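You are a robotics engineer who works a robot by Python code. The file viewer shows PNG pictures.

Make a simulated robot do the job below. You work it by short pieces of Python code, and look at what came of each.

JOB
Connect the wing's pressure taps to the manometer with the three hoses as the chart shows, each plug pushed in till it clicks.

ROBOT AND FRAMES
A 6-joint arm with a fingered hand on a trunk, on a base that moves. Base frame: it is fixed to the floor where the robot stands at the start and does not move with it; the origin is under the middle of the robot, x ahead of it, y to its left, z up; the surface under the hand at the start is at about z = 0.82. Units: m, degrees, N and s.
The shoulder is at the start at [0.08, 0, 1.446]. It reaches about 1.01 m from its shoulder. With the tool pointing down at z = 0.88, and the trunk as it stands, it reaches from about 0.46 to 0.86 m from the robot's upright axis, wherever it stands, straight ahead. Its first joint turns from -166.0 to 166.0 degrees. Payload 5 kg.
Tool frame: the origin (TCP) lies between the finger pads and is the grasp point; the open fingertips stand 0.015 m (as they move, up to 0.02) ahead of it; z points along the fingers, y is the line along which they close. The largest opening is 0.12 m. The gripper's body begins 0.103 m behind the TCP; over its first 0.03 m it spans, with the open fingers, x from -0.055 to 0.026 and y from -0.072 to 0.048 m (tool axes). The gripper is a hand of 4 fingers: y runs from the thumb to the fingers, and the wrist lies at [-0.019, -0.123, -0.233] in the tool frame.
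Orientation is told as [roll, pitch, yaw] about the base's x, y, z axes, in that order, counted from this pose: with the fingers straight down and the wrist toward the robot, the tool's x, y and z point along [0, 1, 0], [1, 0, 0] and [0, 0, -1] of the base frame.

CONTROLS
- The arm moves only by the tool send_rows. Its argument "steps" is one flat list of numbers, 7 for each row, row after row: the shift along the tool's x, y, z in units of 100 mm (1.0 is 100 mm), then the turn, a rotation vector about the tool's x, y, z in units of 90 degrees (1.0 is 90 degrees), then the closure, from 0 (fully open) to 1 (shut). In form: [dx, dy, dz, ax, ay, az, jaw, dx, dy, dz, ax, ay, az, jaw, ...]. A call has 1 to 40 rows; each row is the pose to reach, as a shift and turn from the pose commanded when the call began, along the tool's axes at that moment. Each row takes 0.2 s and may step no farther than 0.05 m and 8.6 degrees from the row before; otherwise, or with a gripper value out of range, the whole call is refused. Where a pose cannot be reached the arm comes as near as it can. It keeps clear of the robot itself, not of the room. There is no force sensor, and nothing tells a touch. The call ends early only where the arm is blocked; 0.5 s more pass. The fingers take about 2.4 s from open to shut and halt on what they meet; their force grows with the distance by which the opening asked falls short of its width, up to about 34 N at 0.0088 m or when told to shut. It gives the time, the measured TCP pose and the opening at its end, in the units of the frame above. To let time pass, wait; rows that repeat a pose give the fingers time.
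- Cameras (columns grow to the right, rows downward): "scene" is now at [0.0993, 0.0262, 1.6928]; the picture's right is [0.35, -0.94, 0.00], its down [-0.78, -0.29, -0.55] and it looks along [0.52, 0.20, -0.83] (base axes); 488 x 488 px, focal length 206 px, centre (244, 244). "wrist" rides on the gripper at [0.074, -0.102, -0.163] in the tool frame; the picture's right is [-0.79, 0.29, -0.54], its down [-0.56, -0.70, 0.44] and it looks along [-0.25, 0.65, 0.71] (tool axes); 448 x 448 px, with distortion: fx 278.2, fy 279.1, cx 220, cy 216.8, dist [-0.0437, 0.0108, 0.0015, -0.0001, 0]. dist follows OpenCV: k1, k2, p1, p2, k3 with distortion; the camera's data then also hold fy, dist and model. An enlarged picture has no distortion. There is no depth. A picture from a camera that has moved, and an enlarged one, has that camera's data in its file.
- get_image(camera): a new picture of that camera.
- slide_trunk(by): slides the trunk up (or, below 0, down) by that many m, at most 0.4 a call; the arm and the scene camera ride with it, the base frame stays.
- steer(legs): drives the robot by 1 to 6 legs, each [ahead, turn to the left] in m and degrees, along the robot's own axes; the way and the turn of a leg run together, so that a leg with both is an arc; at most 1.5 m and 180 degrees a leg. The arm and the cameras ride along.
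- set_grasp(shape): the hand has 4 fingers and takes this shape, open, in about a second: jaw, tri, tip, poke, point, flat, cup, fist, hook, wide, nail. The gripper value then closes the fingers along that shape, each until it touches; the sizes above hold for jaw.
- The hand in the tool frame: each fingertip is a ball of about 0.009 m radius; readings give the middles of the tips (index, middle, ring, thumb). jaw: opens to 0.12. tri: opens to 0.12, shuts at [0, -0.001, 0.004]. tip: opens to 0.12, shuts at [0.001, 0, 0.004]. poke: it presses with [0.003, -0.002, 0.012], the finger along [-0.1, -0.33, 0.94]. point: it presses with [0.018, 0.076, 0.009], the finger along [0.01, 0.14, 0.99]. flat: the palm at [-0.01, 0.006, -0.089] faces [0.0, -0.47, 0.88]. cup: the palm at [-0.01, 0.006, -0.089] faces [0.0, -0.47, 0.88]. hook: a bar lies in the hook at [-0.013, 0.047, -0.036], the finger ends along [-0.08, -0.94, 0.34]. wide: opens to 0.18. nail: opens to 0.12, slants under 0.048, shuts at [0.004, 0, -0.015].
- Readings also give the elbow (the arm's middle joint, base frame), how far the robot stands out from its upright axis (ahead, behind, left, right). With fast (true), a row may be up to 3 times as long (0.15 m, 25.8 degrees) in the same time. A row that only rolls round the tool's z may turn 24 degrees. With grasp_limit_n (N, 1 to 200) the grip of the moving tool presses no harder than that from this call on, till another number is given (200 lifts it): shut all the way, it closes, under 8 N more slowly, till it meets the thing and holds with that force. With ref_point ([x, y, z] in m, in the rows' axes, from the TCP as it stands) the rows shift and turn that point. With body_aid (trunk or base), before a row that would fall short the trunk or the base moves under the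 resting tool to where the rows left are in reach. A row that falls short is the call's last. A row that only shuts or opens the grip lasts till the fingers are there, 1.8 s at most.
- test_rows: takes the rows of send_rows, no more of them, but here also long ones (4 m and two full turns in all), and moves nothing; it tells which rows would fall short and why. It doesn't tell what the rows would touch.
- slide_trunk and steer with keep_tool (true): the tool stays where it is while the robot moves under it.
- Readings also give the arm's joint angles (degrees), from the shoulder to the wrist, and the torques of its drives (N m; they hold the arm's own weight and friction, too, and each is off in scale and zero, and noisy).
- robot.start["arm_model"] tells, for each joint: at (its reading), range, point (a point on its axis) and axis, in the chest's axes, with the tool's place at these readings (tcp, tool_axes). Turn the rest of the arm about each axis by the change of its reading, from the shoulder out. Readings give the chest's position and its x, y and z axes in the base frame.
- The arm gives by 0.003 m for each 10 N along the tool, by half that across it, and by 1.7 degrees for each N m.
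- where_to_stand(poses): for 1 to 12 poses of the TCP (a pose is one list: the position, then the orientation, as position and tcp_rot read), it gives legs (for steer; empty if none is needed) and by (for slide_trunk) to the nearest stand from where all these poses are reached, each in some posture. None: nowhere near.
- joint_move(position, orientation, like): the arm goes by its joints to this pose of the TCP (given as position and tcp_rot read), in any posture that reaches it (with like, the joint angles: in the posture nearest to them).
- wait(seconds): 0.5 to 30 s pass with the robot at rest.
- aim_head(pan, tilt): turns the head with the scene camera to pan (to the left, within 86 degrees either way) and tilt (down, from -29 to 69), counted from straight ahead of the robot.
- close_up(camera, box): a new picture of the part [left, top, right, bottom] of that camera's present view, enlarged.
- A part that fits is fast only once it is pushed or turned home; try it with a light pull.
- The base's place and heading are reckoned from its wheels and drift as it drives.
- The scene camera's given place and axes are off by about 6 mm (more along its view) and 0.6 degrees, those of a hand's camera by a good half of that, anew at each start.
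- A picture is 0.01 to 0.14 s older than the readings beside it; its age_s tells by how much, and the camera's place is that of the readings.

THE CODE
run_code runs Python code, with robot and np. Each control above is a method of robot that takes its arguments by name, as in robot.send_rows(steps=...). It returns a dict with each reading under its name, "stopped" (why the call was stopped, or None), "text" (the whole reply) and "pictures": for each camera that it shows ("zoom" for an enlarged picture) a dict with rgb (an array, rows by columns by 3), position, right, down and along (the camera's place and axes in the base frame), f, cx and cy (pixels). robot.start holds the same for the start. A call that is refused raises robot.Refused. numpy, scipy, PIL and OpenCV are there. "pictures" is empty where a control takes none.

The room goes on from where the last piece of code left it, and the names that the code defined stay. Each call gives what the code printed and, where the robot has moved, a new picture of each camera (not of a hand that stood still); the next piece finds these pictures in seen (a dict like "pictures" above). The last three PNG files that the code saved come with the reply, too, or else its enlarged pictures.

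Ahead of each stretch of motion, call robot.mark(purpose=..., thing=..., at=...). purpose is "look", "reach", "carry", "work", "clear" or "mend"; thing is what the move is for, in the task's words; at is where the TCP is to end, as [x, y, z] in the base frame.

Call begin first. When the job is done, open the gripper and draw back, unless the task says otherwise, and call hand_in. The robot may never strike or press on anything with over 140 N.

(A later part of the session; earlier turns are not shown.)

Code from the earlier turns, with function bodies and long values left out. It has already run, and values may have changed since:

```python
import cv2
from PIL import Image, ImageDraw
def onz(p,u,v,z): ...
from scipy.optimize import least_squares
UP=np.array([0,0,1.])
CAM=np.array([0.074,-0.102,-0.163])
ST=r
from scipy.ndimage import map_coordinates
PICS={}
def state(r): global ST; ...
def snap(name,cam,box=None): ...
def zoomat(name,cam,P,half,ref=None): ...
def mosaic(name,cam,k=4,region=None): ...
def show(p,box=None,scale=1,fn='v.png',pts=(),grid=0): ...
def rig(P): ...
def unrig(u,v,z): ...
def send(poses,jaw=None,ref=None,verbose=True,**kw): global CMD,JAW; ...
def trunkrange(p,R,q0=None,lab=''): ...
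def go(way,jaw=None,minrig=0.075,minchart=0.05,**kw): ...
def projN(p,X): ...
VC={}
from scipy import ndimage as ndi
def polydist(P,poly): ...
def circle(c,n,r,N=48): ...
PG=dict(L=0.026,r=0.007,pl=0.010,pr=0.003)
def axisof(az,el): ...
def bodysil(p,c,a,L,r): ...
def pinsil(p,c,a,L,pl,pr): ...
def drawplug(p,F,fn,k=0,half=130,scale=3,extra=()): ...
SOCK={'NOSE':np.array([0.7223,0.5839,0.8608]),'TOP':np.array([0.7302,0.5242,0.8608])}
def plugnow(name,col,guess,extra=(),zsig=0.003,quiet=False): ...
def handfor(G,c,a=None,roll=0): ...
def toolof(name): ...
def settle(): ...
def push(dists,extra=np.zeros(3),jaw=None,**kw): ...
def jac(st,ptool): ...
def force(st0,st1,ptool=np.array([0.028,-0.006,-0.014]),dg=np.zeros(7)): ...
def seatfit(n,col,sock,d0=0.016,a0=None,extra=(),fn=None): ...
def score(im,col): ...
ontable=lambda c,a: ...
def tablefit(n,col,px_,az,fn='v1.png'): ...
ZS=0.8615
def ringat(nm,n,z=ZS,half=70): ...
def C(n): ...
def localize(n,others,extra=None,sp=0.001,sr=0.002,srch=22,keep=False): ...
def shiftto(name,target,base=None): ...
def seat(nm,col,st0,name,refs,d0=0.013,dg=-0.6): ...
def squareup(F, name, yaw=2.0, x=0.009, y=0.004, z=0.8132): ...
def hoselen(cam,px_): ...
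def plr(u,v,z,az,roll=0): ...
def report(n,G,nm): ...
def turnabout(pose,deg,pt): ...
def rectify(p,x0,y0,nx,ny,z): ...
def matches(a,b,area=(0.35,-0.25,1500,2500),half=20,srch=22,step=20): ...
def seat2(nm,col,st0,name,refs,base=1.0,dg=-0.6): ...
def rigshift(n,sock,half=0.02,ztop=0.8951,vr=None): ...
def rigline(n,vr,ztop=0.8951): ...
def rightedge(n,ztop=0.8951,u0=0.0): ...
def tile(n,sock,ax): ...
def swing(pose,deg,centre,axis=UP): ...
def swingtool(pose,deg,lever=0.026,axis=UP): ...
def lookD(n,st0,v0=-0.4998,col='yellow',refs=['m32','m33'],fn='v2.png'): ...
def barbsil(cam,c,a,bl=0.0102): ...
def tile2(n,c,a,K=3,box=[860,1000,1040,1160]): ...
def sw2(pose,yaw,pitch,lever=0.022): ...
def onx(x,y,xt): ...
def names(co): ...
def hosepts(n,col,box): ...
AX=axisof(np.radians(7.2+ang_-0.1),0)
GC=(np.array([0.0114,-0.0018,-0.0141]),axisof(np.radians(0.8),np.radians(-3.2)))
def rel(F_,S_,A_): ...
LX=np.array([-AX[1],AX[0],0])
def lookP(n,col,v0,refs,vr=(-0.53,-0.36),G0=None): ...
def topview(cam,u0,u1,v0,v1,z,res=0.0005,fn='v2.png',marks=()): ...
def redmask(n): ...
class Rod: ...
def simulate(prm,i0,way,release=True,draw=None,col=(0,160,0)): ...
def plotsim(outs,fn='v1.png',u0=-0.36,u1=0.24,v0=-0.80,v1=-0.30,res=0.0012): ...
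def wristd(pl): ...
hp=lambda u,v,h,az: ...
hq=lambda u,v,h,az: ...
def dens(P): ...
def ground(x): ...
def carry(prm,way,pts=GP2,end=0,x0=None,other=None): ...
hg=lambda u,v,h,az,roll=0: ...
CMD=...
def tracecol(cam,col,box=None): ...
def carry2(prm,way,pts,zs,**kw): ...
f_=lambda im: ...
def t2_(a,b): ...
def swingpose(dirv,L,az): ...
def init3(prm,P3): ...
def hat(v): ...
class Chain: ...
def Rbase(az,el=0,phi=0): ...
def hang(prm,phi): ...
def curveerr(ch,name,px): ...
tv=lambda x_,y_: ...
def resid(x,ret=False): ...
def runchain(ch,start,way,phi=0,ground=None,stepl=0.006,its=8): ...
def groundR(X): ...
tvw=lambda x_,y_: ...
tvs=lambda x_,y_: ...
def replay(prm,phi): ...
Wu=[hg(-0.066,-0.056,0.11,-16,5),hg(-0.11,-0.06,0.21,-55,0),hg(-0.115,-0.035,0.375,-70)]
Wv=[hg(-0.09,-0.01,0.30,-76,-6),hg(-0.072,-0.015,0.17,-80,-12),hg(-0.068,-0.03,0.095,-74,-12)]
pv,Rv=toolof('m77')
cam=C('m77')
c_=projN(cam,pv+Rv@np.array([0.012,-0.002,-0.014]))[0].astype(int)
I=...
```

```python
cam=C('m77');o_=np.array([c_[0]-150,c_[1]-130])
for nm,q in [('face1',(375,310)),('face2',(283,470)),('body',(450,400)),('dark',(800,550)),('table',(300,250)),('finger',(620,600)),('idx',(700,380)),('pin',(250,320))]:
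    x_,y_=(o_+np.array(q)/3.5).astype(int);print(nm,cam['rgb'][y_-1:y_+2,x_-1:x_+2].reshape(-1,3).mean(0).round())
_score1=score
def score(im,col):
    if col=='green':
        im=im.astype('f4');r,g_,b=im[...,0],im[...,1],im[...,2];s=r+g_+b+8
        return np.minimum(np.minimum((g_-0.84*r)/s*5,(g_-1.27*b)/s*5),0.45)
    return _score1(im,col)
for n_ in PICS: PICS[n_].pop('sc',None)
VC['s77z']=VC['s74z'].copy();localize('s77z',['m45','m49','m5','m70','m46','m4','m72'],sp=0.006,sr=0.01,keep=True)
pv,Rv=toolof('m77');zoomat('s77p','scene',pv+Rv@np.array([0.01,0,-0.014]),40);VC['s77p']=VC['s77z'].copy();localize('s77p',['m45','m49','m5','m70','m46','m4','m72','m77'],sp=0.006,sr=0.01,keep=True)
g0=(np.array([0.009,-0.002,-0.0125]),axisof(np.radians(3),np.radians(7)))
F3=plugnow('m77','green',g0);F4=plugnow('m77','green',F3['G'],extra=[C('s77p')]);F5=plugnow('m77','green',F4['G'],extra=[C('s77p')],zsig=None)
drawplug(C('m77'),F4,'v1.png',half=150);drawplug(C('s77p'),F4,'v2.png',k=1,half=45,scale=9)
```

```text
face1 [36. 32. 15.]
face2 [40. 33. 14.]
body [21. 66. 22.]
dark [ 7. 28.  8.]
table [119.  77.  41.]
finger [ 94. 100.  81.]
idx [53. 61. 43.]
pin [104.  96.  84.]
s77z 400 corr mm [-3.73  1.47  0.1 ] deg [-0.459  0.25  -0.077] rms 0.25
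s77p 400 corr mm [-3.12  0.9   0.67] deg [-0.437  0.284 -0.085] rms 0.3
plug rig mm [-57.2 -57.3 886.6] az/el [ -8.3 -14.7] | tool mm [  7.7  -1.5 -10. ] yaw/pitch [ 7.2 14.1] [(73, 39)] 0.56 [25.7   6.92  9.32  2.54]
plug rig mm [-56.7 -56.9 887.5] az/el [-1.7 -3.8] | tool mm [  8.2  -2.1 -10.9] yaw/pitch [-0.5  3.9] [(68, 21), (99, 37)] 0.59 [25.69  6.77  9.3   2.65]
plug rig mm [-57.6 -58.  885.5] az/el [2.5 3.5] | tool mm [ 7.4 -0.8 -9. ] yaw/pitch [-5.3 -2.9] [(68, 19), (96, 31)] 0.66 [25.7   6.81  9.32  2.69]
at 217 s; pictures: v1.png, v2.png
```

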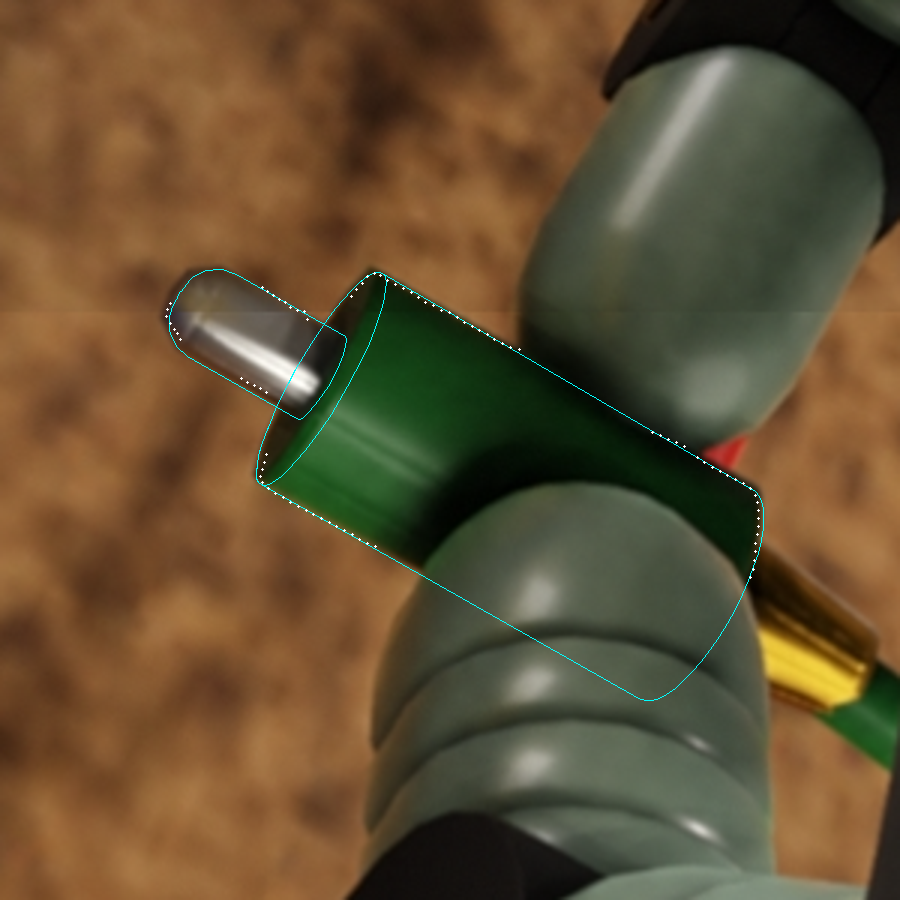

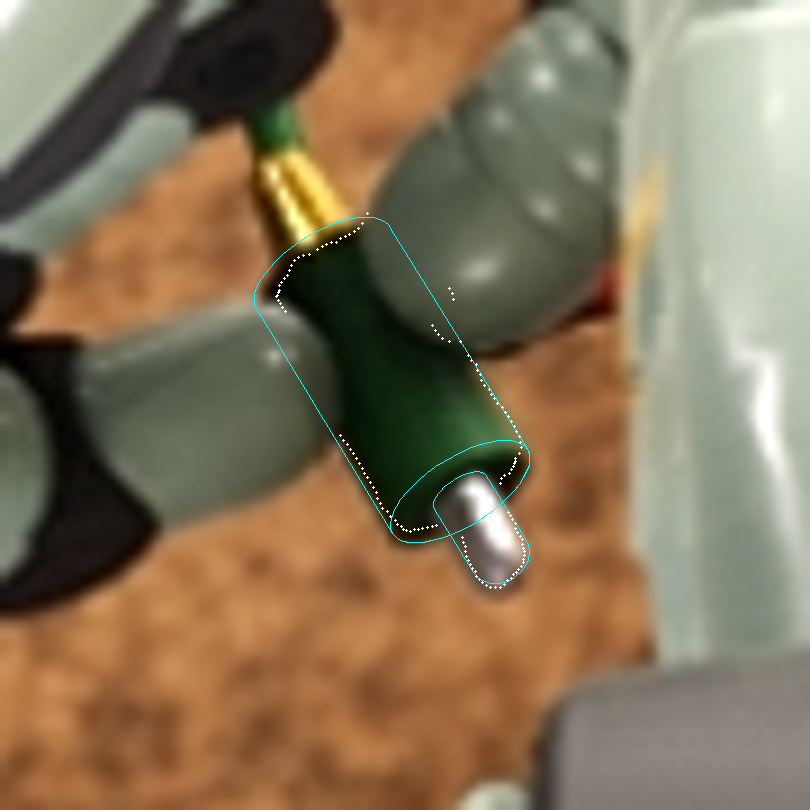

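```python
def tableedges(cam,poly,rng,N=200):
    im=cv2.GaussianBlur(cam['rgb'].astype('f4'),(0,0),0.6);S=im[...,0]-im[...,2]   # red minus blue: high on the table only
    q=np.vstack([poly,poly[:1]]);L=np.r_[0,np.cumsum(np.linalg.norm(np.diff(q,axis=0),axis=1))];at=lambda s:np.stack([np.interp(s%L[-1],L,q[:,0]),np.interp(s%L[-1],L,q[:,1])],-1)
    s=np.linspace(0,L[-1],N,endpoint=False);P=at(s);T=at(s+1.5)-at(s-1.5);Nn=np.stack([T[:,1],-T[:,0]],-1);Nn/=np.linalg.norm(Nn,axis=1)[:,None];Nn*=np.sign(((P-poly.mean(0))*Nn).sum(1))[:,None]
    t=np.arange(-rng-3,rng+3.01,0.25);out=[]
    for a_,n_ in zip(P,Nn):
        X=a_+t[:,None]*n_;v=map_coordinates(S,[X[:,1],X[:,0]],order=1);dv=ndi.gaussian_filter1d(v,3,order=1);i=12+dv[12:-12].argmax()
        o=[map_coordinates(im[...,k],[X[i+11:i+12,1],X[i+11:i+12,0]],order=1)[0] for k in range(3)]
        if 13<i<len(t)-14 and v[i+11]>18 and v[i-11]<0.5*v[i+11] and 0.5<o[1]/o[0]<0.75 and 0.22<o[2]/o[0]<0.55: out.append(X[i])
    return np.array(out).reshape(-1,2)
def fit2(cams,c0,a0,prior=None,shift=0.0):
    x=np.array([*c0,np.arctan2(a0[1],a0[0]),np.arcsin(a0[2]),0,0,0,0,0]);rob=lambda e,s=0.7:np.sign(e)*s*np.sqrt(np.log1p((e/s)**2))
    def sils(p,c,a): return [bodysil(p,c,a,PG['L'],0.0068),pinsil(p,c,a,PG['L'],PG['pl'],PG['pr'])]
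    for rng in (5,3,2):
        c,a=x[:3],axisof(x[3],x[4]);E=[]
        for p in cams:
            b_,p_=sils(p,c,a);sc=np.ptp(b_,axis=0).max()/160;e=tableedges(p,b_,max(1.5,rng*min(1,sc*2)));e=e[polydist(e,p_)>3*sc] if len(e) else e
            e=e[polydist(e,barbsil(p,c,a))>2*sc] if len(e) else e
            ep=tableedges(p,p_,max(1.5,rng*min(1,sc*2)),80);ep=ep[polydist(ep,b_)>3*sc] if len(ep) else ep;E.append((e,ep))
        def f(y):
            c,a=y[:3],axisof(y[3],y[4]);res=[]
            for k,(p,es) in enumerate(zip(cams,E)):
                for e,sl in zip(es,sils(p,c+(y[7:10] if k else 0),a)):
                    if len(e): res.append(0.3*rob(polydist(e,sl)-y[5+k]))
            res+= [y[5:7]/0.7,y[7:10]/max(shift,1e-5)]
            if prior: res.append(prior(c,a))
            return np.concatenate(res)
        s=least_squares(f,x,x_scale=[1e-3]*3+[0.02]*2+[1,1]+[1e-3]*3,jac=lambda y:np.array([(f(y+h)-f(y-h))/(2*h.sum()) for h in np.diag([3e-5]*3+[1e-3]*2+[0.05]*2+[1e-5]*3)]).T,max_nfev=30);x=s.x
    sd=np.sqrt(np.diag(np.linalg.inv(s.jac.T@s.jac)))
    return dict(c=x[:3],a=axisof(x[3],x[4]),g=np.array([PG['L'],0.0068,PG['pl'],PG['pr']]),E=[e[0] for e in E],EP=[e[1] for e in E],n=[(len(a_),len(b_)) for a_,b_ in E],med=np.median(np.abs(s.fun))/0.3,x=x,sd=sd)
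def inhand(n,F_):
    p,R=toolof(n);c,a=R.T@(F_['c']-p),R.T@F_['a'];F_['G']=(c,a);print('tool mm',(c*1000).round(1),'yaw/pitch',np.degrees([np.arctan2(a[1],a[0]),np.arcsin(a[2])]).round(1),F_['n'],round(F_['med'],2),'bias px',F_['x'][5:7].round(2),'shift',(F_['x'][7:]*1000).round(1),'sd',(F_['sd'][:3]*1000).round(1),np.degrees(F_['sd'][3:5]).round(1))
Fa=fit2([C('m77')],F4['c'],F4['a']);inhand('m77',Fa)
Fb=fit2([C('m77'),C('s77p')],F4['c'],F4['a']);inhand('m77',Fb)
Fc=fit2([C('m77'),C('s77p')],F4['c'],F4['a'],shift=0.0006);inhand('m77',Fc)
drawplug(C('m77'),Fc,'v1.png',half=150);drawplug(C('s77p'),Fc,'v2.png',k=1,half=45,scale=9)
print('check on the red plug:');Fr=fit2([C('m53'),C('s53z')],toolof('m53')[0]+toolof('m53')[1]@GC[0],toolof('m53')[1]@GC[1],shift=0.0006);inhand('m53',Fr)
Fr=fit2([C('m53')],Fr['c'],Fr['a']);inhand('m53',Fr)
```

```text
tool mm [  8.3  -1.5 -10.3] yaw/pitch [1.6 8.2] [(84, 42)] 0.02 bias px [-0.24  0.  ] shift [0. 0. 0.] sd [0.6 1.1 1.9] [1.5 2.7]
tool mm [  8.6  -2.1 -11.2] yaw/pitch [1.4 7.7] [(83, 42), (80, 45)] 0.18 bias px [-0.46 -0.21] shift [0. 0. 0.] sd [0.2 0.3 0.6] [1.2 2.1]
tool mm [  8.5  -2.  -11.1] yaw/pitch [1.3 7.6] [(83, 42), (81, 45)] 0.1 bias px [-0.43 -0.2 ] shift [-0.   0.1  0. ] sd [0.3 0.5 0.9] [1.1 2.1]
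check on the red plug:
tool mm [ 11.7  -2.1 -14.8] yaw/pitch [ 0.3 -2.8] [(14, 32), (0, 38)] 0.21 bias px [-0.01 -0.05] shift [ 0.1  0.1 -0.1] sd [0.5 1.3 1.9] [2.3 2.9]
tool mm [ 11.6  -2.1 -14.7] yaw/pitch [ 0.2 -2.9] [(14, 32)] 0.18 bias px [0. 0.] shift [0. 0. 0.] sd [1.6 3.8 5.6] [3.2 4. ]
at 217 s; pictures: v1.png, v2.png
```

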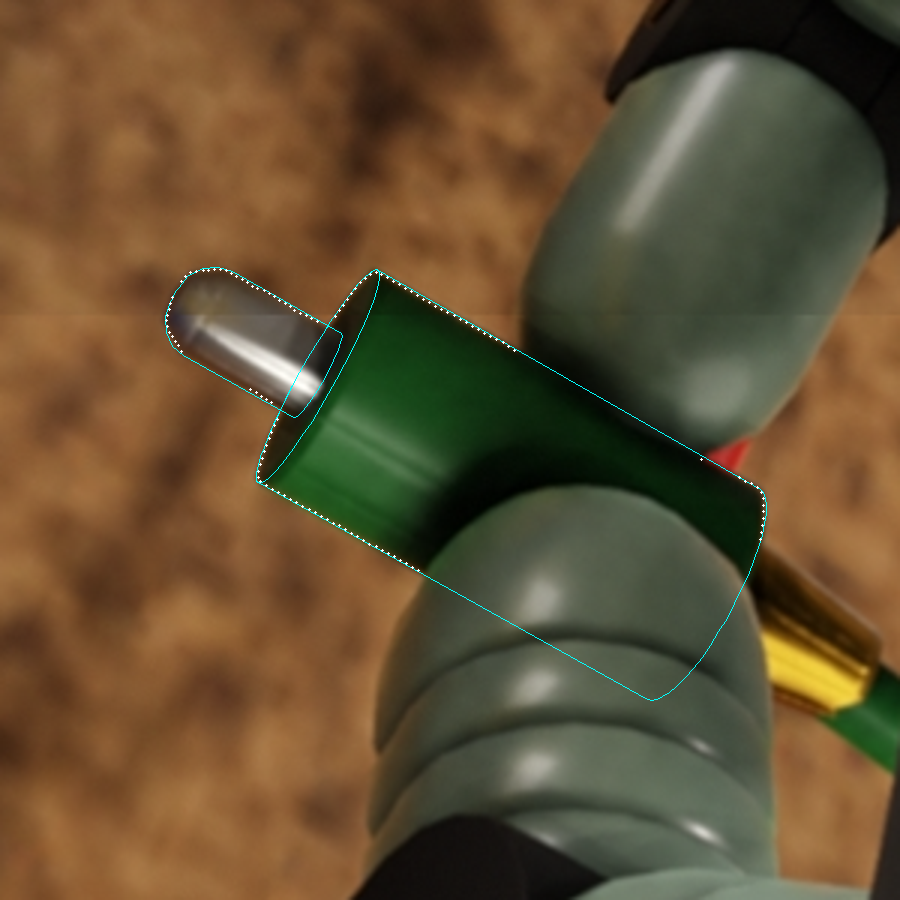

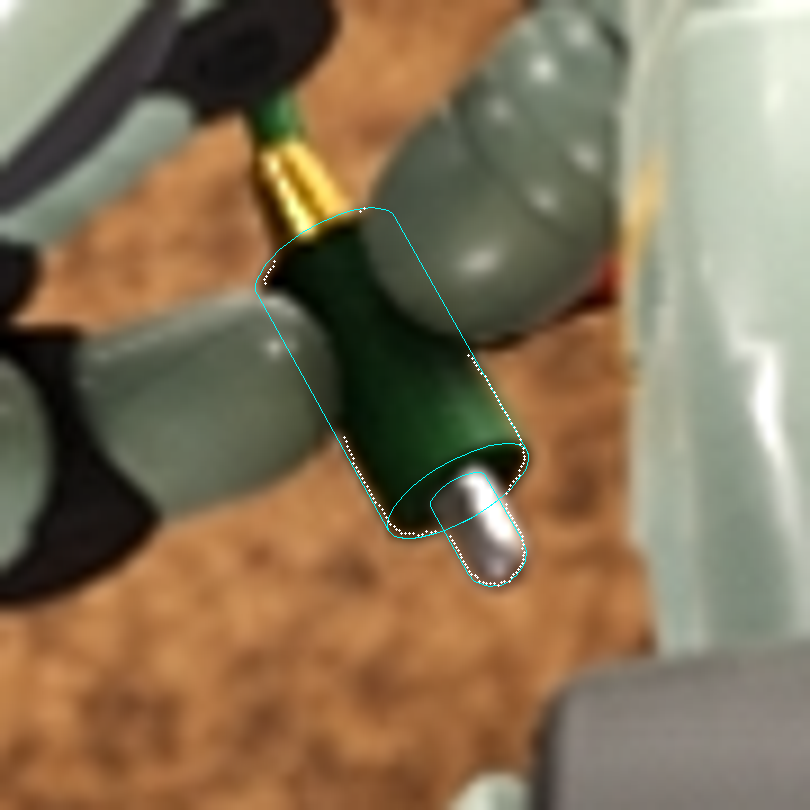

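```python
for n_ in ['m50','m45','m70','m77','m74']:
    try:
        k_=rigline(n_,np.linspace(-0.20,0.02,60));print(n_,'edge u at TOP',round(np.polyval(k_,-0.06)*1000-1.1,2),'ang',round(-np.degrees(k_[0]),2))
    except Exception as e: print(n_,'rigline',e)
ims=[]
for n_ in ['m50','m49']:
    for nm in ['TOP','UNDER']:
        try: ringat(nm,n_,half=90)
        except Exception as e: print(n_,nm,'fail',type(e).__name__)
cam=C('m50');c_=projN(cam,SOCK['TOP'])[0];box=[max(0,int(c_[0])-100),int(c_[1])-100,max(0,int(c_[0])-100)+200,int(c_[1])+100]
I=Image.fromarray(f_(cam['rgb'])).crop(box).resize((800,800),Image.BICUBIC);d=ImageDraw.Draw(I)
for r_ in (0.009,0.003):
    q=(projN(cam,circle(SOCK['TOP'],AX,r_))[0]-box[:2]+.5)*4;d.line([tuple(x_) for x_ in np.vstack([q,q[:1]])],fill=(0,255,255))
I.save('v1.png')
GT=Fc['G'];azT=np.arctan2(AX[1],AX[0]);aim=axisof(azT-np.radians(0.5),np.radians(2.0))
for dist in (0.0088,-0.0093):
    tgt=handfor(GT,SOCK['TOP']-AX*dist-aim*0.0222,aim,6);trunkrange(*tgt,ST['joint angles'],str(dist))
print(rig(tgt[0]),[(nm,(rig(tgt[0]+tgt[1]@np.array(t))*1000).round(0).tolist()) for nm,t in [('thIP',(0.003,-0.043,-0.03)),('DIP',(0.005,0.028,-0.026)),('PIP',(0.005,0.048,-0.048)),('cam',CAM)]])
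```

```text
m50 rigline too many indices for array: array is 1-dimensional, but 2 were indexed
m45 edge u at TOP -0.38 ang 1.23
m70 edge u at TOP 0.25 ang 1.34
m77 edge u at TOP 0.31 ang 1.29
m74 edge u at TOP 0.31 ang 1.28
TOP m50 pred [ 83.5 774.5] seen [ 76.8 769. ] [ 32.  182.8] [ 32.1 180.3] rig mm [  0.7 -60.4 861.5]
UNDER m50 pred [273.2 406.4] seen [318.  416.3] [ 67.2 134.1] [ 19.3 140.8] rig mm [  -5.  -121.7  861.5]
m49 TOP fail IndexError
UNDER m49 pred [235.1 235.1] seen [280.7 250. ] [ 66.6 132. ] [ 47.1 138.2] rig mm [  -4.9 -122.2  861.5]
0.0088 1.40(e53,w112,r138,c253) 1.42(e49,w109,r154,c253) 1.44(e44,w105,r162,c254) 1.46(e38,w101,r171,c254) 1.48(e30,w95,r179,c254) J6 -122.0
-0.0093 1.42(e55,w112,r143,c261) 1.44(e51,w108,r155,c261) 1.46(e46,w104,r162,c261) 1.48(e40,w100,r168,c261) 1.50(e32,w95,r175,c261) 1.52(e18,w87,r180,c262) J6 -123.0
[-0.0198 -0.0611  0.8482] [('thIP', [-22.0, -21.0, 883.0]), ('DIP', [-17.0, -92.0, 872.0]), ('PIP', [-19.0, -114.0, 891.0]), ('cam', [28.0, 24.0, 1031.0])]
at 217 s; pictures: v1.png
```

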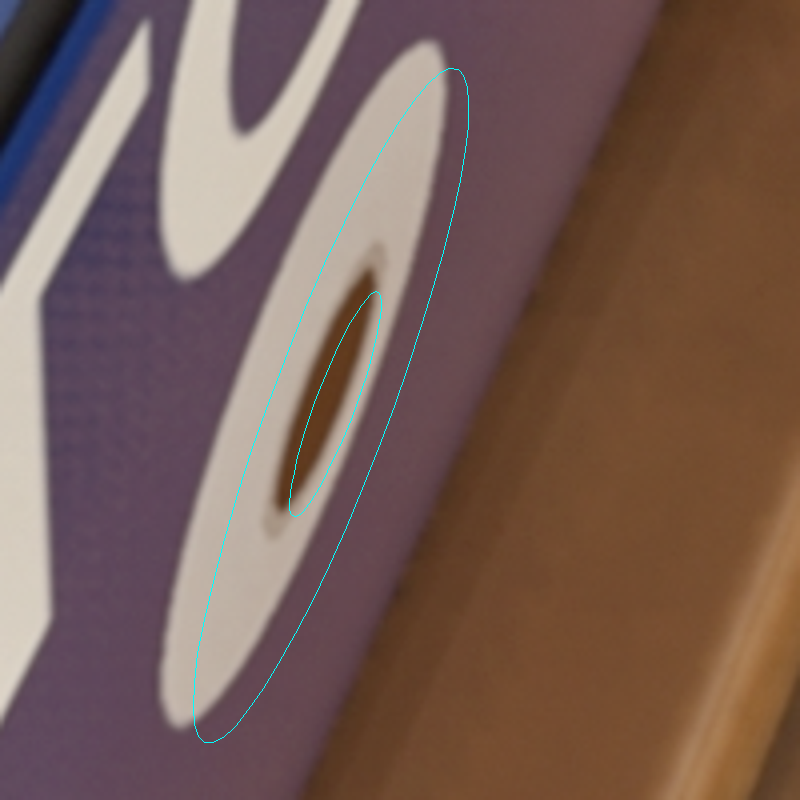

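```python
STOP=unrig(0.0005,-0.0604,ZS)
tgt=handfor(GT,STOP-AX*0.0095-aim*0.0222,aim,6);tcmd=shiftto('m77',tgt)
go([(tcmd[0]+UP*0.028,tcmd[1])],start=CMD,ref=CMD,v=0.012,w=3)
r=robot.slide_trunk(by=-0.028);state(r);print(r['position'],r['chest position'],r['stopped'],r['finger_gap']);CMD=(CMD[0]-UP*0.028,CMD[1])
WREF=['m4','m5','m6','m7','m21','m45','m46','m49','m70','m77']
settle();mosaic('m78','wrist',4,[60,0,330,448]);localize('m78',WREF)
pv,Rv=toolof('m78');Fg=dict(c=pv+Rv@GT[0],a=Rv@GT[1]);rel(Fg,STOP,AX)
Fa=fit2([C('m78')],Fg['c'],Fg['a'],prior=lambda c,a:np.array([((Rv.T@(c-pv))[2]-GT[0][2])/0.0005]));inhand('m78',Fa);rel(Fa,STOP,AX);drawplug(C('m78'),Fa,'v1.png',half=150)
k_=rigline('m78',np.linspace(-0.20,0.02,60));print('edge u at TOP',round(np.polyval(k_,-0.06)*1000-1.1,2),'ang',round(-np.degrees(k_[0]),2))
show(PICS['m78'],[240,500,1320,1700],0.75,'v2.png')
```

```text
{'err': np.float64(0.0), 'arm_rig': np.float64(0.198), 'arm_chart': np.float64(0.255), 'cam_chart': np.float64(0.291), 'cam_rig': np.float64(0.116), 'hand_chart': np.float64(0.129)} q end [  -2.   41.    0.   38.   24. -100. -113.] elbow 38.0 45.0 J5 100.0 J6 113.0
t 218.6 stopped None pos [0.6937 0.5164 0.8767] rot [8.8, 6.2, -80.5] err mm [-2.3  0.3 -0.1] deg [-0.02 -0.04  0.39] gap 0.0044 chest z 1.4966
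  q [-2.5, 42.3, 0.0, 36.3, 24.3, -99.3, -113.4] tau [-1.24, 28.4, 0.12, 6.12, 1.14, -0.74, -0.09] tips [0.0049, 0.0095, -0.0136] [0.0042, -0.0152, -0.0165] {"joints allow a turn about the tool's z of": [220.0, -10.0]}
[0.693, 0.5167, 0.8492] [1.3004, 0.3951, 1.4694] None 0.0044
m78 400 corr mm [-0.15 -0.74 -0.75] deg [ 0.075 -0.02   0.036] rms 0.57
tip rel port (along,left,up) mm [-9.8  0.  -0.7] az/el [-0.4  1. ]
tool mm [  9.  -2. -11.] yaw/pitch [0.4 7.9] [(81, 27)] 0.25 bias px [-0.5  0. ] shift [0. 0. 0.] sd [0.1 0.3 0.5] [1.4 2.6]
tip rel port (along,left,up) mm [-9.3  0.4 -0.7] az/el [0.6 0.8]
edge u at TOP 0.02 ang 1.49
at 220 s; pictures: scene, wrist, v1.png, v2.png
```

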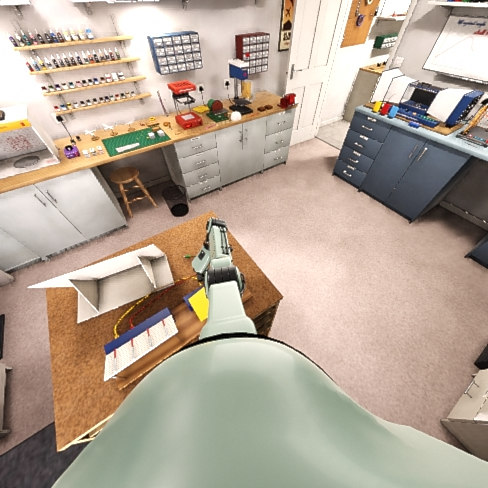

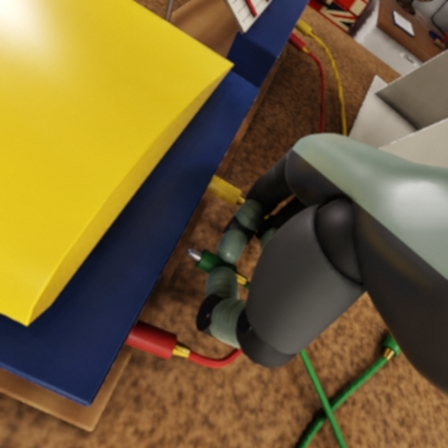

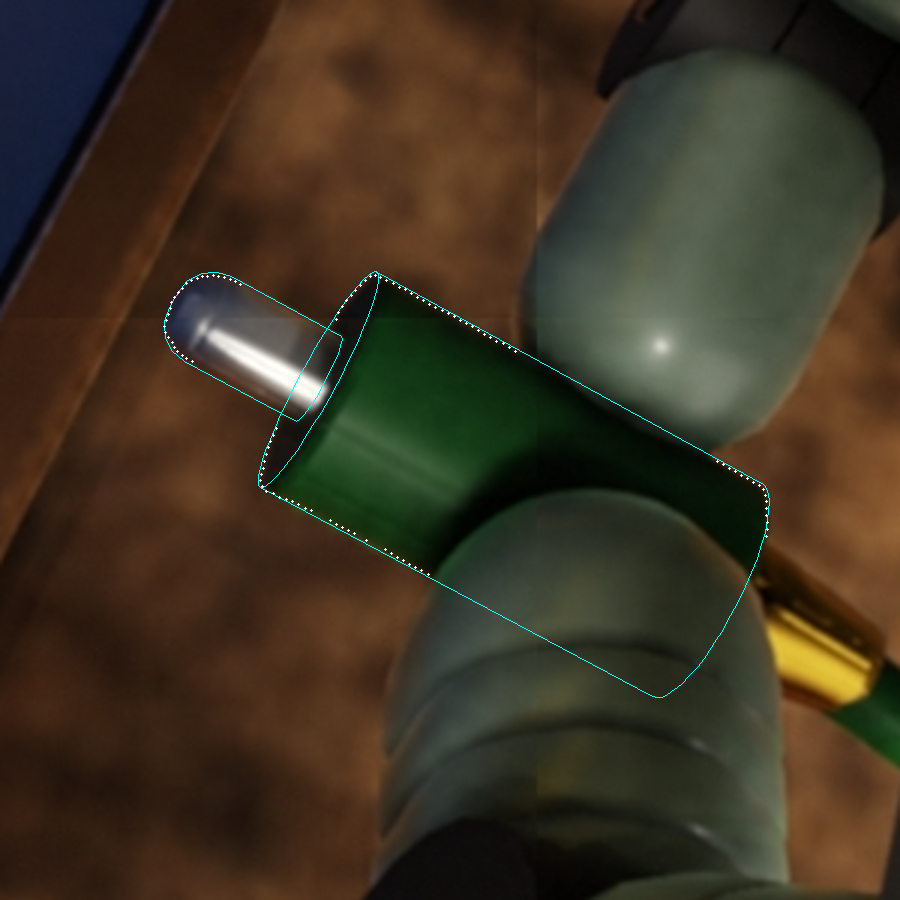

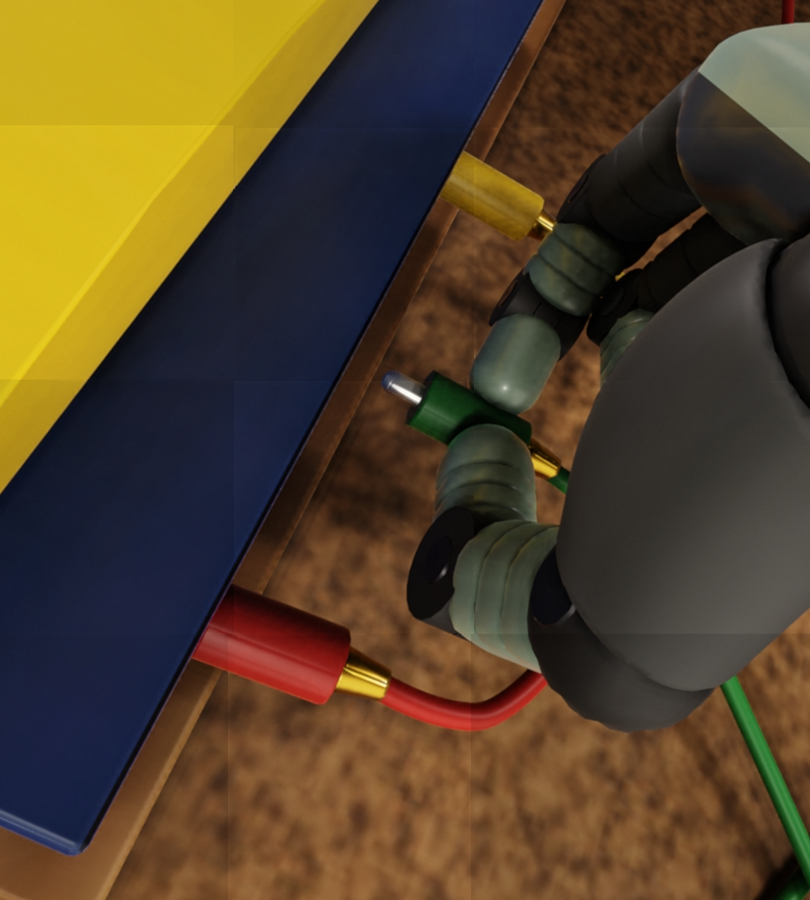

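```python
st0=dict(ST);GT2=Fa['G']
pc,Rcm=CMD
robot.mark(purpose='work',thing='push the green plug into the TOP tap',at=[float(x) for x in pc+AX*0.022])
send([(pc+AX*d-LX*0.0003+UP*0.0003,Rcm) for d in (0.003,0.007,0.011,0.0135)],ref=CMD)
def lookW(n,G_,box=[800,930,1040,1160]):
    settle();mosaic(n,'wrist',4,[60,0,330,448]);localize(n,WREF[3:]+['m78']);force(st0,PICS[n]['st'],dg=np.array([0,-0.6,0,0,0,0,0]))
    k=rigline(n,np.linspace(-0.20,0.02,60));du=np.polyval(k,-0.06)-0.0011-0.0001;S_=STOP+AX*du
    pv,Rv=toolof(n);print('rig moved mm',round(du*1000,2),'ang',round(-np.degrees(k[0]),2),'tool',(rig(pv)*1000).round(1));Fg=dict(c=pv+Rv@G_[0],a=Rv@G_[1]);rel(Fg,S_,AX)
    return S_,Fg
S1,Fg=lookW('m79',GT2);pv,Rv=toolof('m79')
Fa=fit2([C('m79')],Fg['c'],Fg['a'],prior=lambda c,a:np.array([((Rv.T@(c-pv))[2]-GT[0][2])/0.0005,(np.arcsin((Rv.T@a)[2])-np.radians(7.8))/0.04]));inhand('m79',Fa);rel(Fa,S1,AX);drawplug(C('m79'),Fa,'v1.png',half=150)
```

```text
t 220.7 stopped None pos [0.7051 0.5182 0.8491] rot [8.6, 6.3, -80.6] err mm [-4.3  0.4  0. ] deg [0.04 0.17 0.32] gap 0.0045 chest z 1.4683
  q [-2.0, 38.7, 0.0, 43.1, 24.4, -102.3, -112.5] tau [-0.15, 26.12, 0.9, 6.18, 0.34, -1.22, -0.01] tips [0.0059, 0.0099, -0.0139] [0.0042, -0.0152, -0.0165] {"joints allow a turn about the tool's z of": [230.0, -10.0]}
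m79 400 corr mm [ 0.23  0.58 -0.76] deg [ 0.029 -0.062  0.068] rms 0.66
force on hand u,v,z [-2.9 -1.   0.3] resid [-0.67 -0.63  0.75 -0.26  0.02  0.08]
rig moved mm 0.28 ang 1.28 tool [-26.1 -62.2 848.3]
tip rel port (along,left,up) mm [ 2.4 -0.2 -0.5] az/el [0.6 0.8]
tool mm [  8.6  -2.  -11. ] yaw/pitch [0.3 7.7] [(86, 6)] 0.3 bias px [-0.39  0.  ] shift [0. 0. 0.] sd [0.2 0.3 0.5] [1.3 2.2]
tip rel port (along,left,up) mm [ 2.1 -0.2 -0.5] az/el [0.6 0.9]
at 221 s; pictures: scene, wrist, v1.png
```

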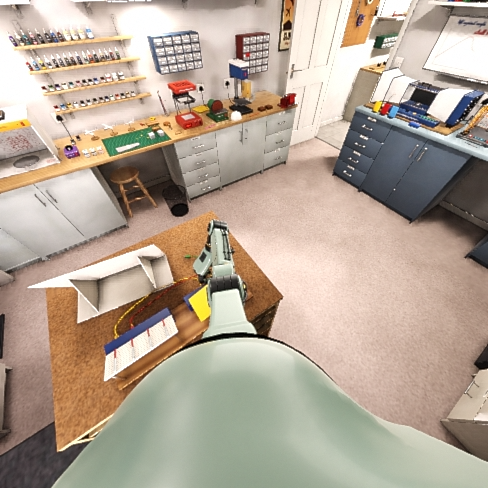

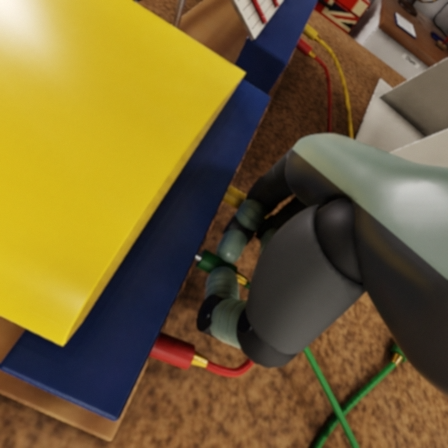

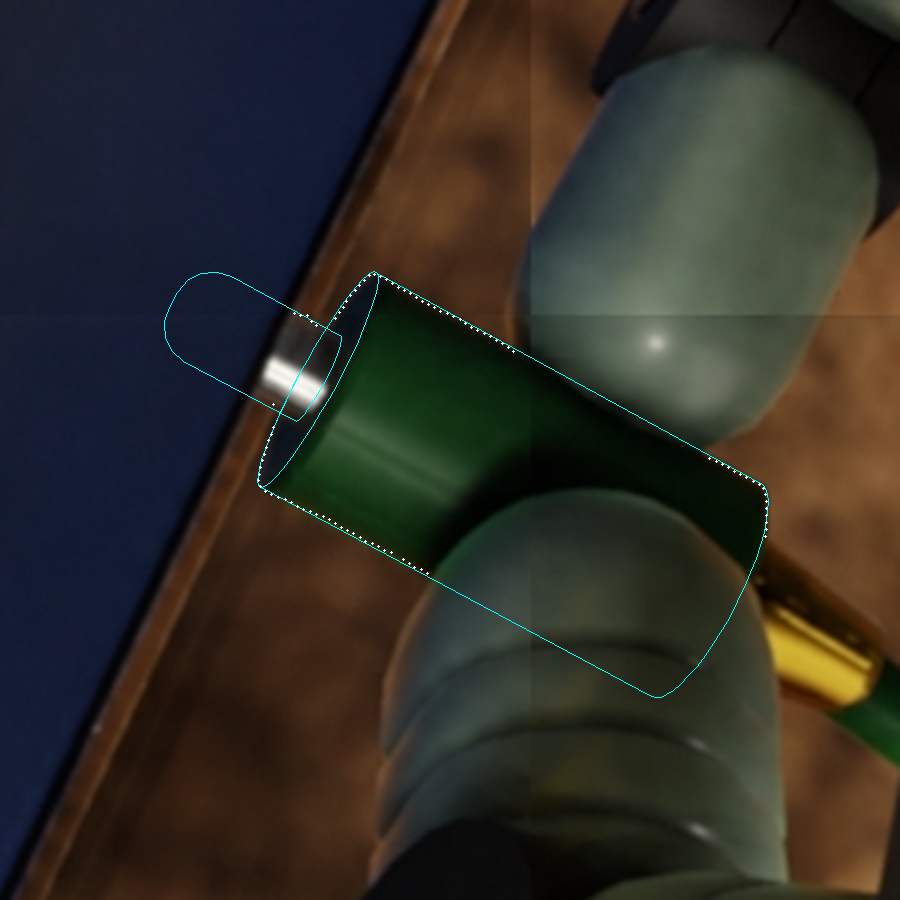

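```python
pc,Rcm=CMD
send([(pc+AX*d,Rcm) for d in (0.002,0.005,0.008,0.011,0.013)],ref=CMD,grasp_limit_n=31)
S2,Fg=lookW('m80',GT2);pv,Rv=toolof('m80')
Fa=fit2([C('m80')],Fg['c']-AX*0.0015,Fg['a'],prior=lambda c,a:np.array([((Rv.T@(c-pv))[2]-GT[0][2])/0.0007,(c+a*0.014-S2)[2]/0.0005,(c+a*0.014-S2)@LX/0.0005,a[2]/0.06]));inhand('m80',Fa);rel(Fa,S2,AX);drawplug(C('m80'),Fa,'v1.png',half=150)
bx=[760,940,1040,1160];Image.fromarray(tile2('m80',S2-AX*PG['L']/2,AX,4,bx)).save('v2.png')
```

```text
t 222.1 stopped None pos [0.7144 0.5191 0.8503] rot [8.9, 6.1, -80.7] err mm [-7.9 -0.6  1.2] deg [-0.1  -0.16  0.18] gap 0.0041 chest z 1.4673
  q [-1.6, 36.6, 0.0, 47.2, 24.6, -104.4, -111.8] tau [2.78, 21.02, 0.41, 3.92, -1.38, -2.14, 0.21] tips [0.0052, 0.0112, -0.0147] [0.0012, -0.0155, -0.0154] {"joints allow a turn about the tool's z of": [240.0, -20.0]}
m80 400 corr mm [-0.4  -0.75 -0.75] deg [-0.009  0.095  0.002] rms 0.68
force on hand u,v,z [-10.3  -4.5   3.9] resid [-0.57 -0.74  0.84 -0.34  0.12  0.28]
rig moved mm 0.43 ang 1.3 tool [-16.4 -62.3 849.2]
tip rel port (along,left,up) mm [11.9 -0.6  0.4] az/el [0.4 1. ]
tool mm [  6.2  -1.9 -11.2] yaw/pitch [-2.1  8.1] [(33, 0)] 0.14 bias px [-0.14  0.  ] shift [0. 0. 0.] sd [0.3 0.4 0.6] [1.6 2.5]
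tip rel port (along,left,up) mm [9.1 0.2 0.2] az/el [2.9 1. ]
at 223 s; pictures: scene, wrist, v1.png, v2.png
```

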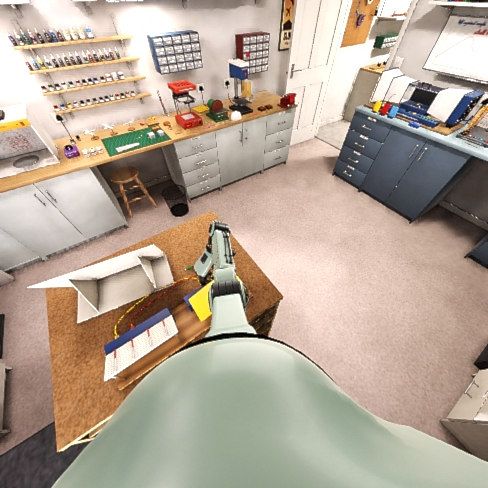

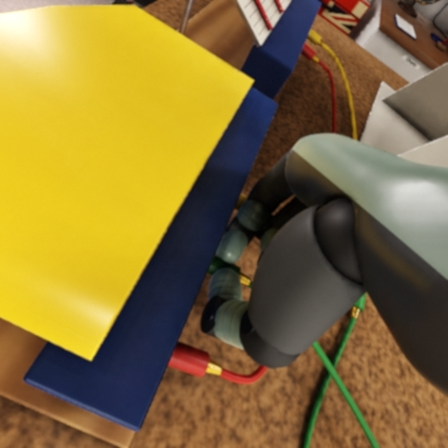

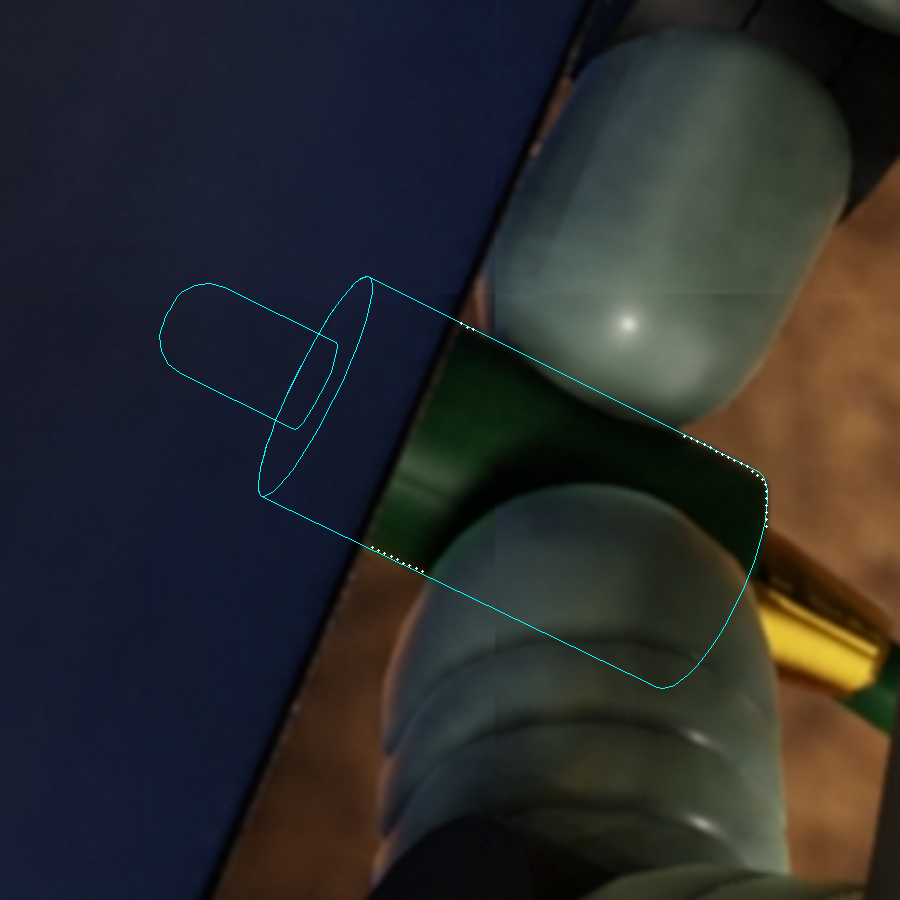

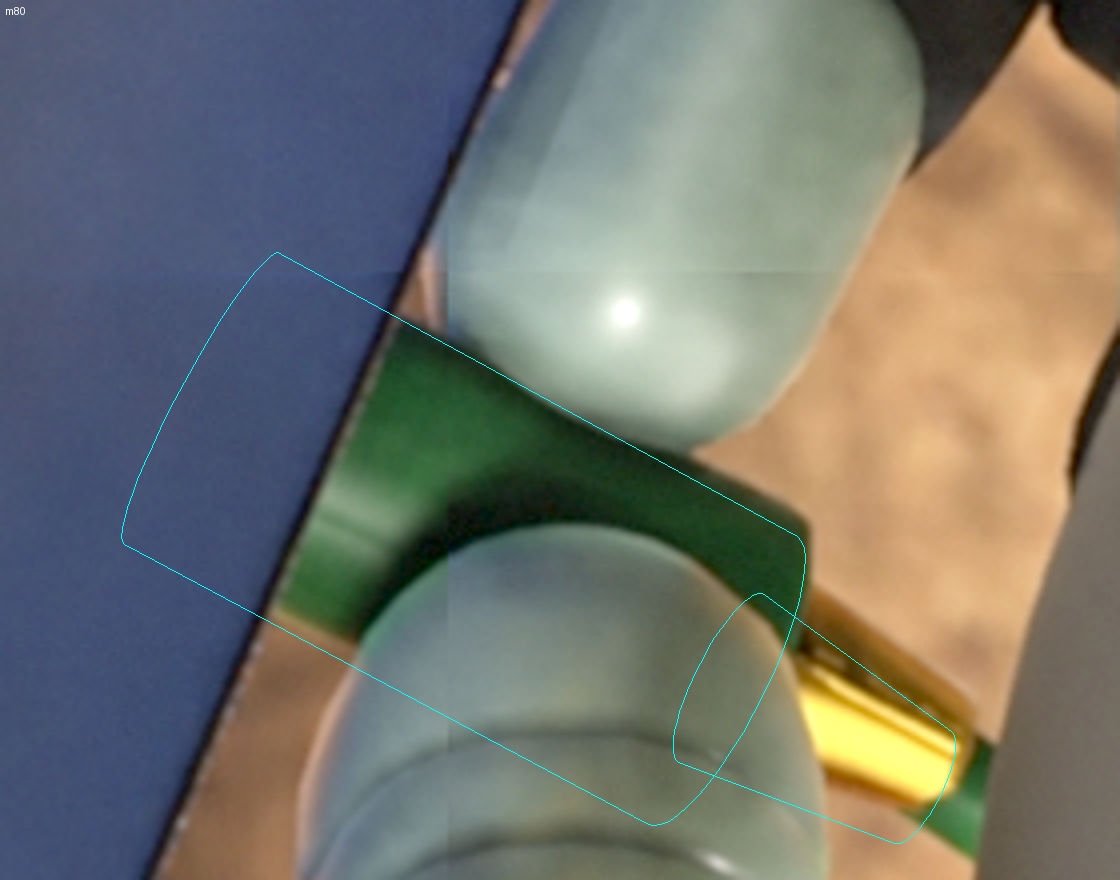

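```python
pc,Rcm=CMD
send([(pc+AX*d,Rcm) for d in (0.0015,0.0025)],ref=CMD)
def seatlook(n,G_):
    S_,Fg=lookW(n,G_);pv,Rv=toolof(n)
    Fa=fit2([C(n)],S_-AX*0.0131,AX,prior=lambda c,a:np.array([((Rv.T@(c-pv))[2]-G_[0][2])/0.0007,(c+a*0.014-S_)[2]/0.0005,(c+a*0.014-S_)@LX/0.0005,a[2]/0.06]));inhand(n,Fa);rel(Fa,S_,AX)
    return tile2(n,S_-AX*PG['L']/2,AX,3,[800,960,1040,1160])
ta=seatlook('m81',GT2)
pc,Rcm=CMD
robot.mark(purpose='work',thing='green plug in the TOP tap (light pull to check)',at=[float(x) for x in pc-AX*0.016])
send([(pc-AX*d,Rcm) for d in (0.004,0.009,0.013,0.016)],ref=CMD,grasp_limit_n=24)
tb=seatlook('m82',GT2);Image.fromarray(np.hstack([ta,tb])).save('v1.png')
```

```text
t 223.4 stopped None pos [0.7153 0.5198 0.8506] rot [8.9, 6.1, -80.7] err mm [-9.5 -0.3  1.5] deg [-0.1  -0.16  0.18] gap 0.0044 chest z 1.4691
  q [-1.5, 36.4, 0.0, 47.5, 24.6, -104.5, -111.9] tau [4.18, 18.9, 0.43, 3.27, -2.31, -2.76, 0.36] tips [0.0052, 0.0112, -0.0147] [0.002, -0.0144, -0.0161] {"joints allow a turn about the tool's z of": [240.0, -20.0]}
m81 400 corr mm [-0.63 -0.55 -0.53] deg [-0.002  0.058  0.004] rms 0.62
force on hand u,v,z [-14.3  -6.4   4.4] resid [-0.72 -0.98  1.1  -0.44  0.17  0.39]
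rig moved mm 0.41 ang 1.31 tool [-16.3 -61.7 849.2]
tip rel port (along,left,up) mm [12.1 -0.   0.5] az/el [0.4 0.9]
tool mm [  6.1  -1.7 -11.1] yaw/pitch [-0.5  8. ] [(33, 0)] 0.17 bias px [-0.17  0.  ] shift [0. 0. 0.] sd [0.3 0.4 0.6] [1.7 2.5]
tip rel port (along,left,up) mm [9.3 0.  0.1] az/el [1.2 0.9]
t 224.6 stopped None pos [0.7108 0.5202 0.8481] rot [9.2, 6.0, -80.6] err mm [ 1.9  2.5 -1. ] deg [-0.16 -0.47  0.25] gap 0.0051 chest z 1.4698
  q [-1.8, 38.8, 0.0, 42.5, 24.4, -102.5, -112.5] tau [-1.04, 30.93, 0.61, 8.73, 1.98, 0.92, -0.52] tips [0.0052, 0.0112, -0.0147] [0.0055, -0.016, -0.0165] {"joints allow a turn about the tool's z of": [230.0, -10.0]}
m82 400 corr mm [ 0.45 -0.62  0.21] deg [ 0.081 -0.022 -0.071] rms 0.63
force on hand u,v,z [ 7.3 -0.3  1. ] resid [ 0.47 -0.83  0.7   0.2  -0.05 -0.08]
rig moved mm 0.38 ang 1.31 tool [-20.9 -61.4 847.8]
tip rel port (along,left,up) mm [ 7.5  0.5 -0.8] az/el [0.5 1.3]
tool mm [ 15.9  -2.6 -11. ] yaw/pitch [4.3 8.4] [(32, 0)] 0.48 bias px [-0.38  0.  ] shift [0. 0. 0.] sd [7.1 1.  0.9] [2.2 3.3]
tip rel port (along,left,up) mm [14.3 -0.4  0. ] az/el [-3.3  0.4]
at 225 s; pictures: scene, wrist, v1.png
```

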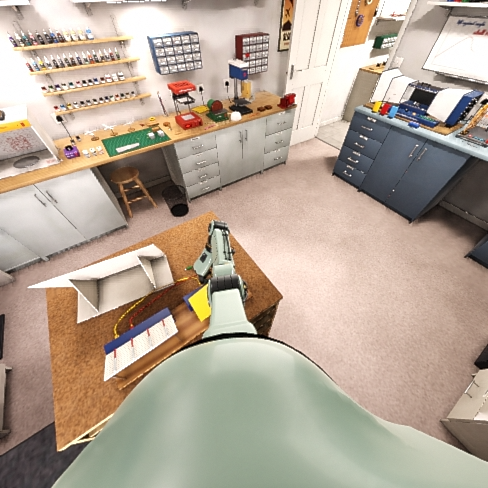

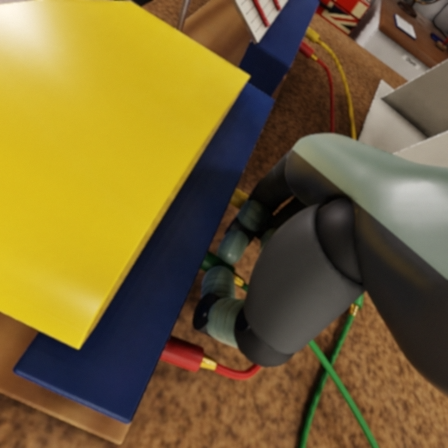

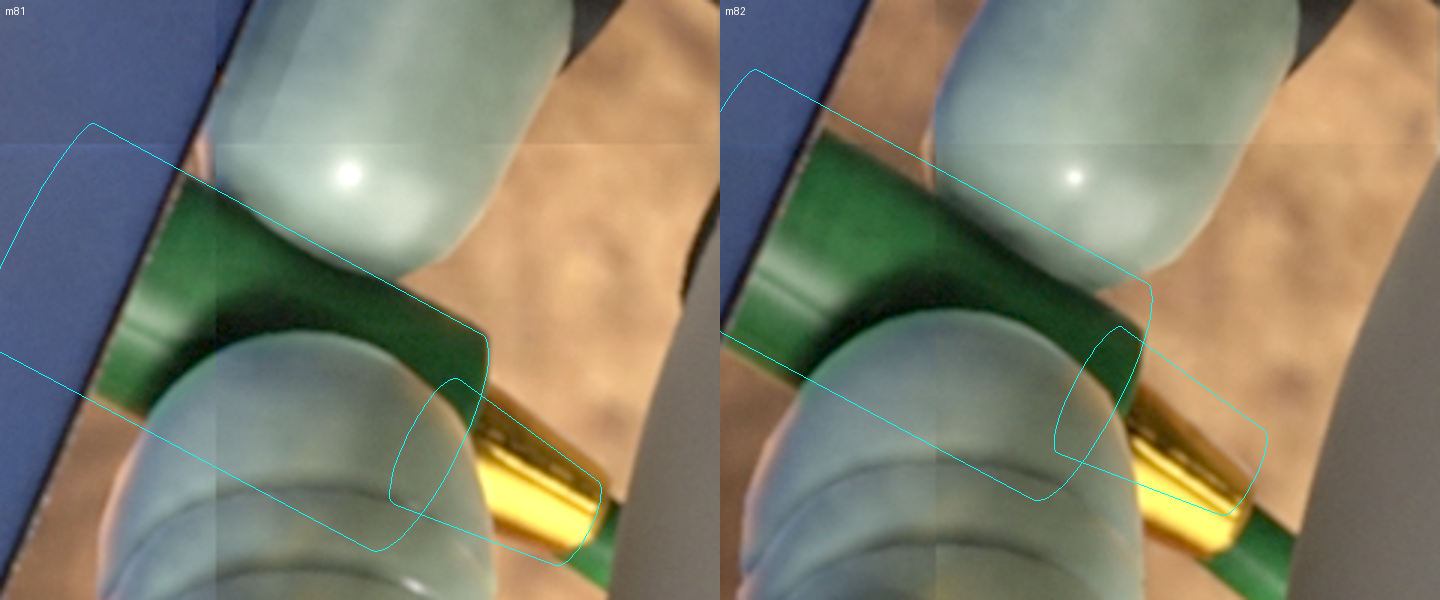

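```python
snap('s82z','scene',[140,210,260,330]);VC['s82z']=VC['s77z'].copy();localize('s82z',['m45','m49','m5','m70','m46','m4','m72'],sp=0.006,sr=0.01,keep=True)
mosaic('m82f','wrist',4,[250,220,448,448]);VC['m82f']=VC['m82'].copy()
topview(C('s82z'),-0.36,0.0,-0.3,0.15,0.825,res=0.0005,fn='v1.png');topview(C('m82f'),-0.36,0.0,-0.3,0.15,0.825,res=0.0005,fn='v2.png')
a=np.array(Image.open('v1.png')).astype('f4');b=np.array(Image.open('v2.png')).astype('f4');gb=(b[...,1]>b[...,0]*1.2+2)&(b[...,1]>b[...,2]*1.2)
a[gb]=(0,255,120);Image.fromarray(a.astype('u1')).save('v1.png')
import os;os.remove('v2.png')
```

```text
s82z 400 corr mm [-3.69  1.73  0.34] deg [-0.474  0.252 -0.082] rms 0.3
at 225 s; pictures: v1.png
```

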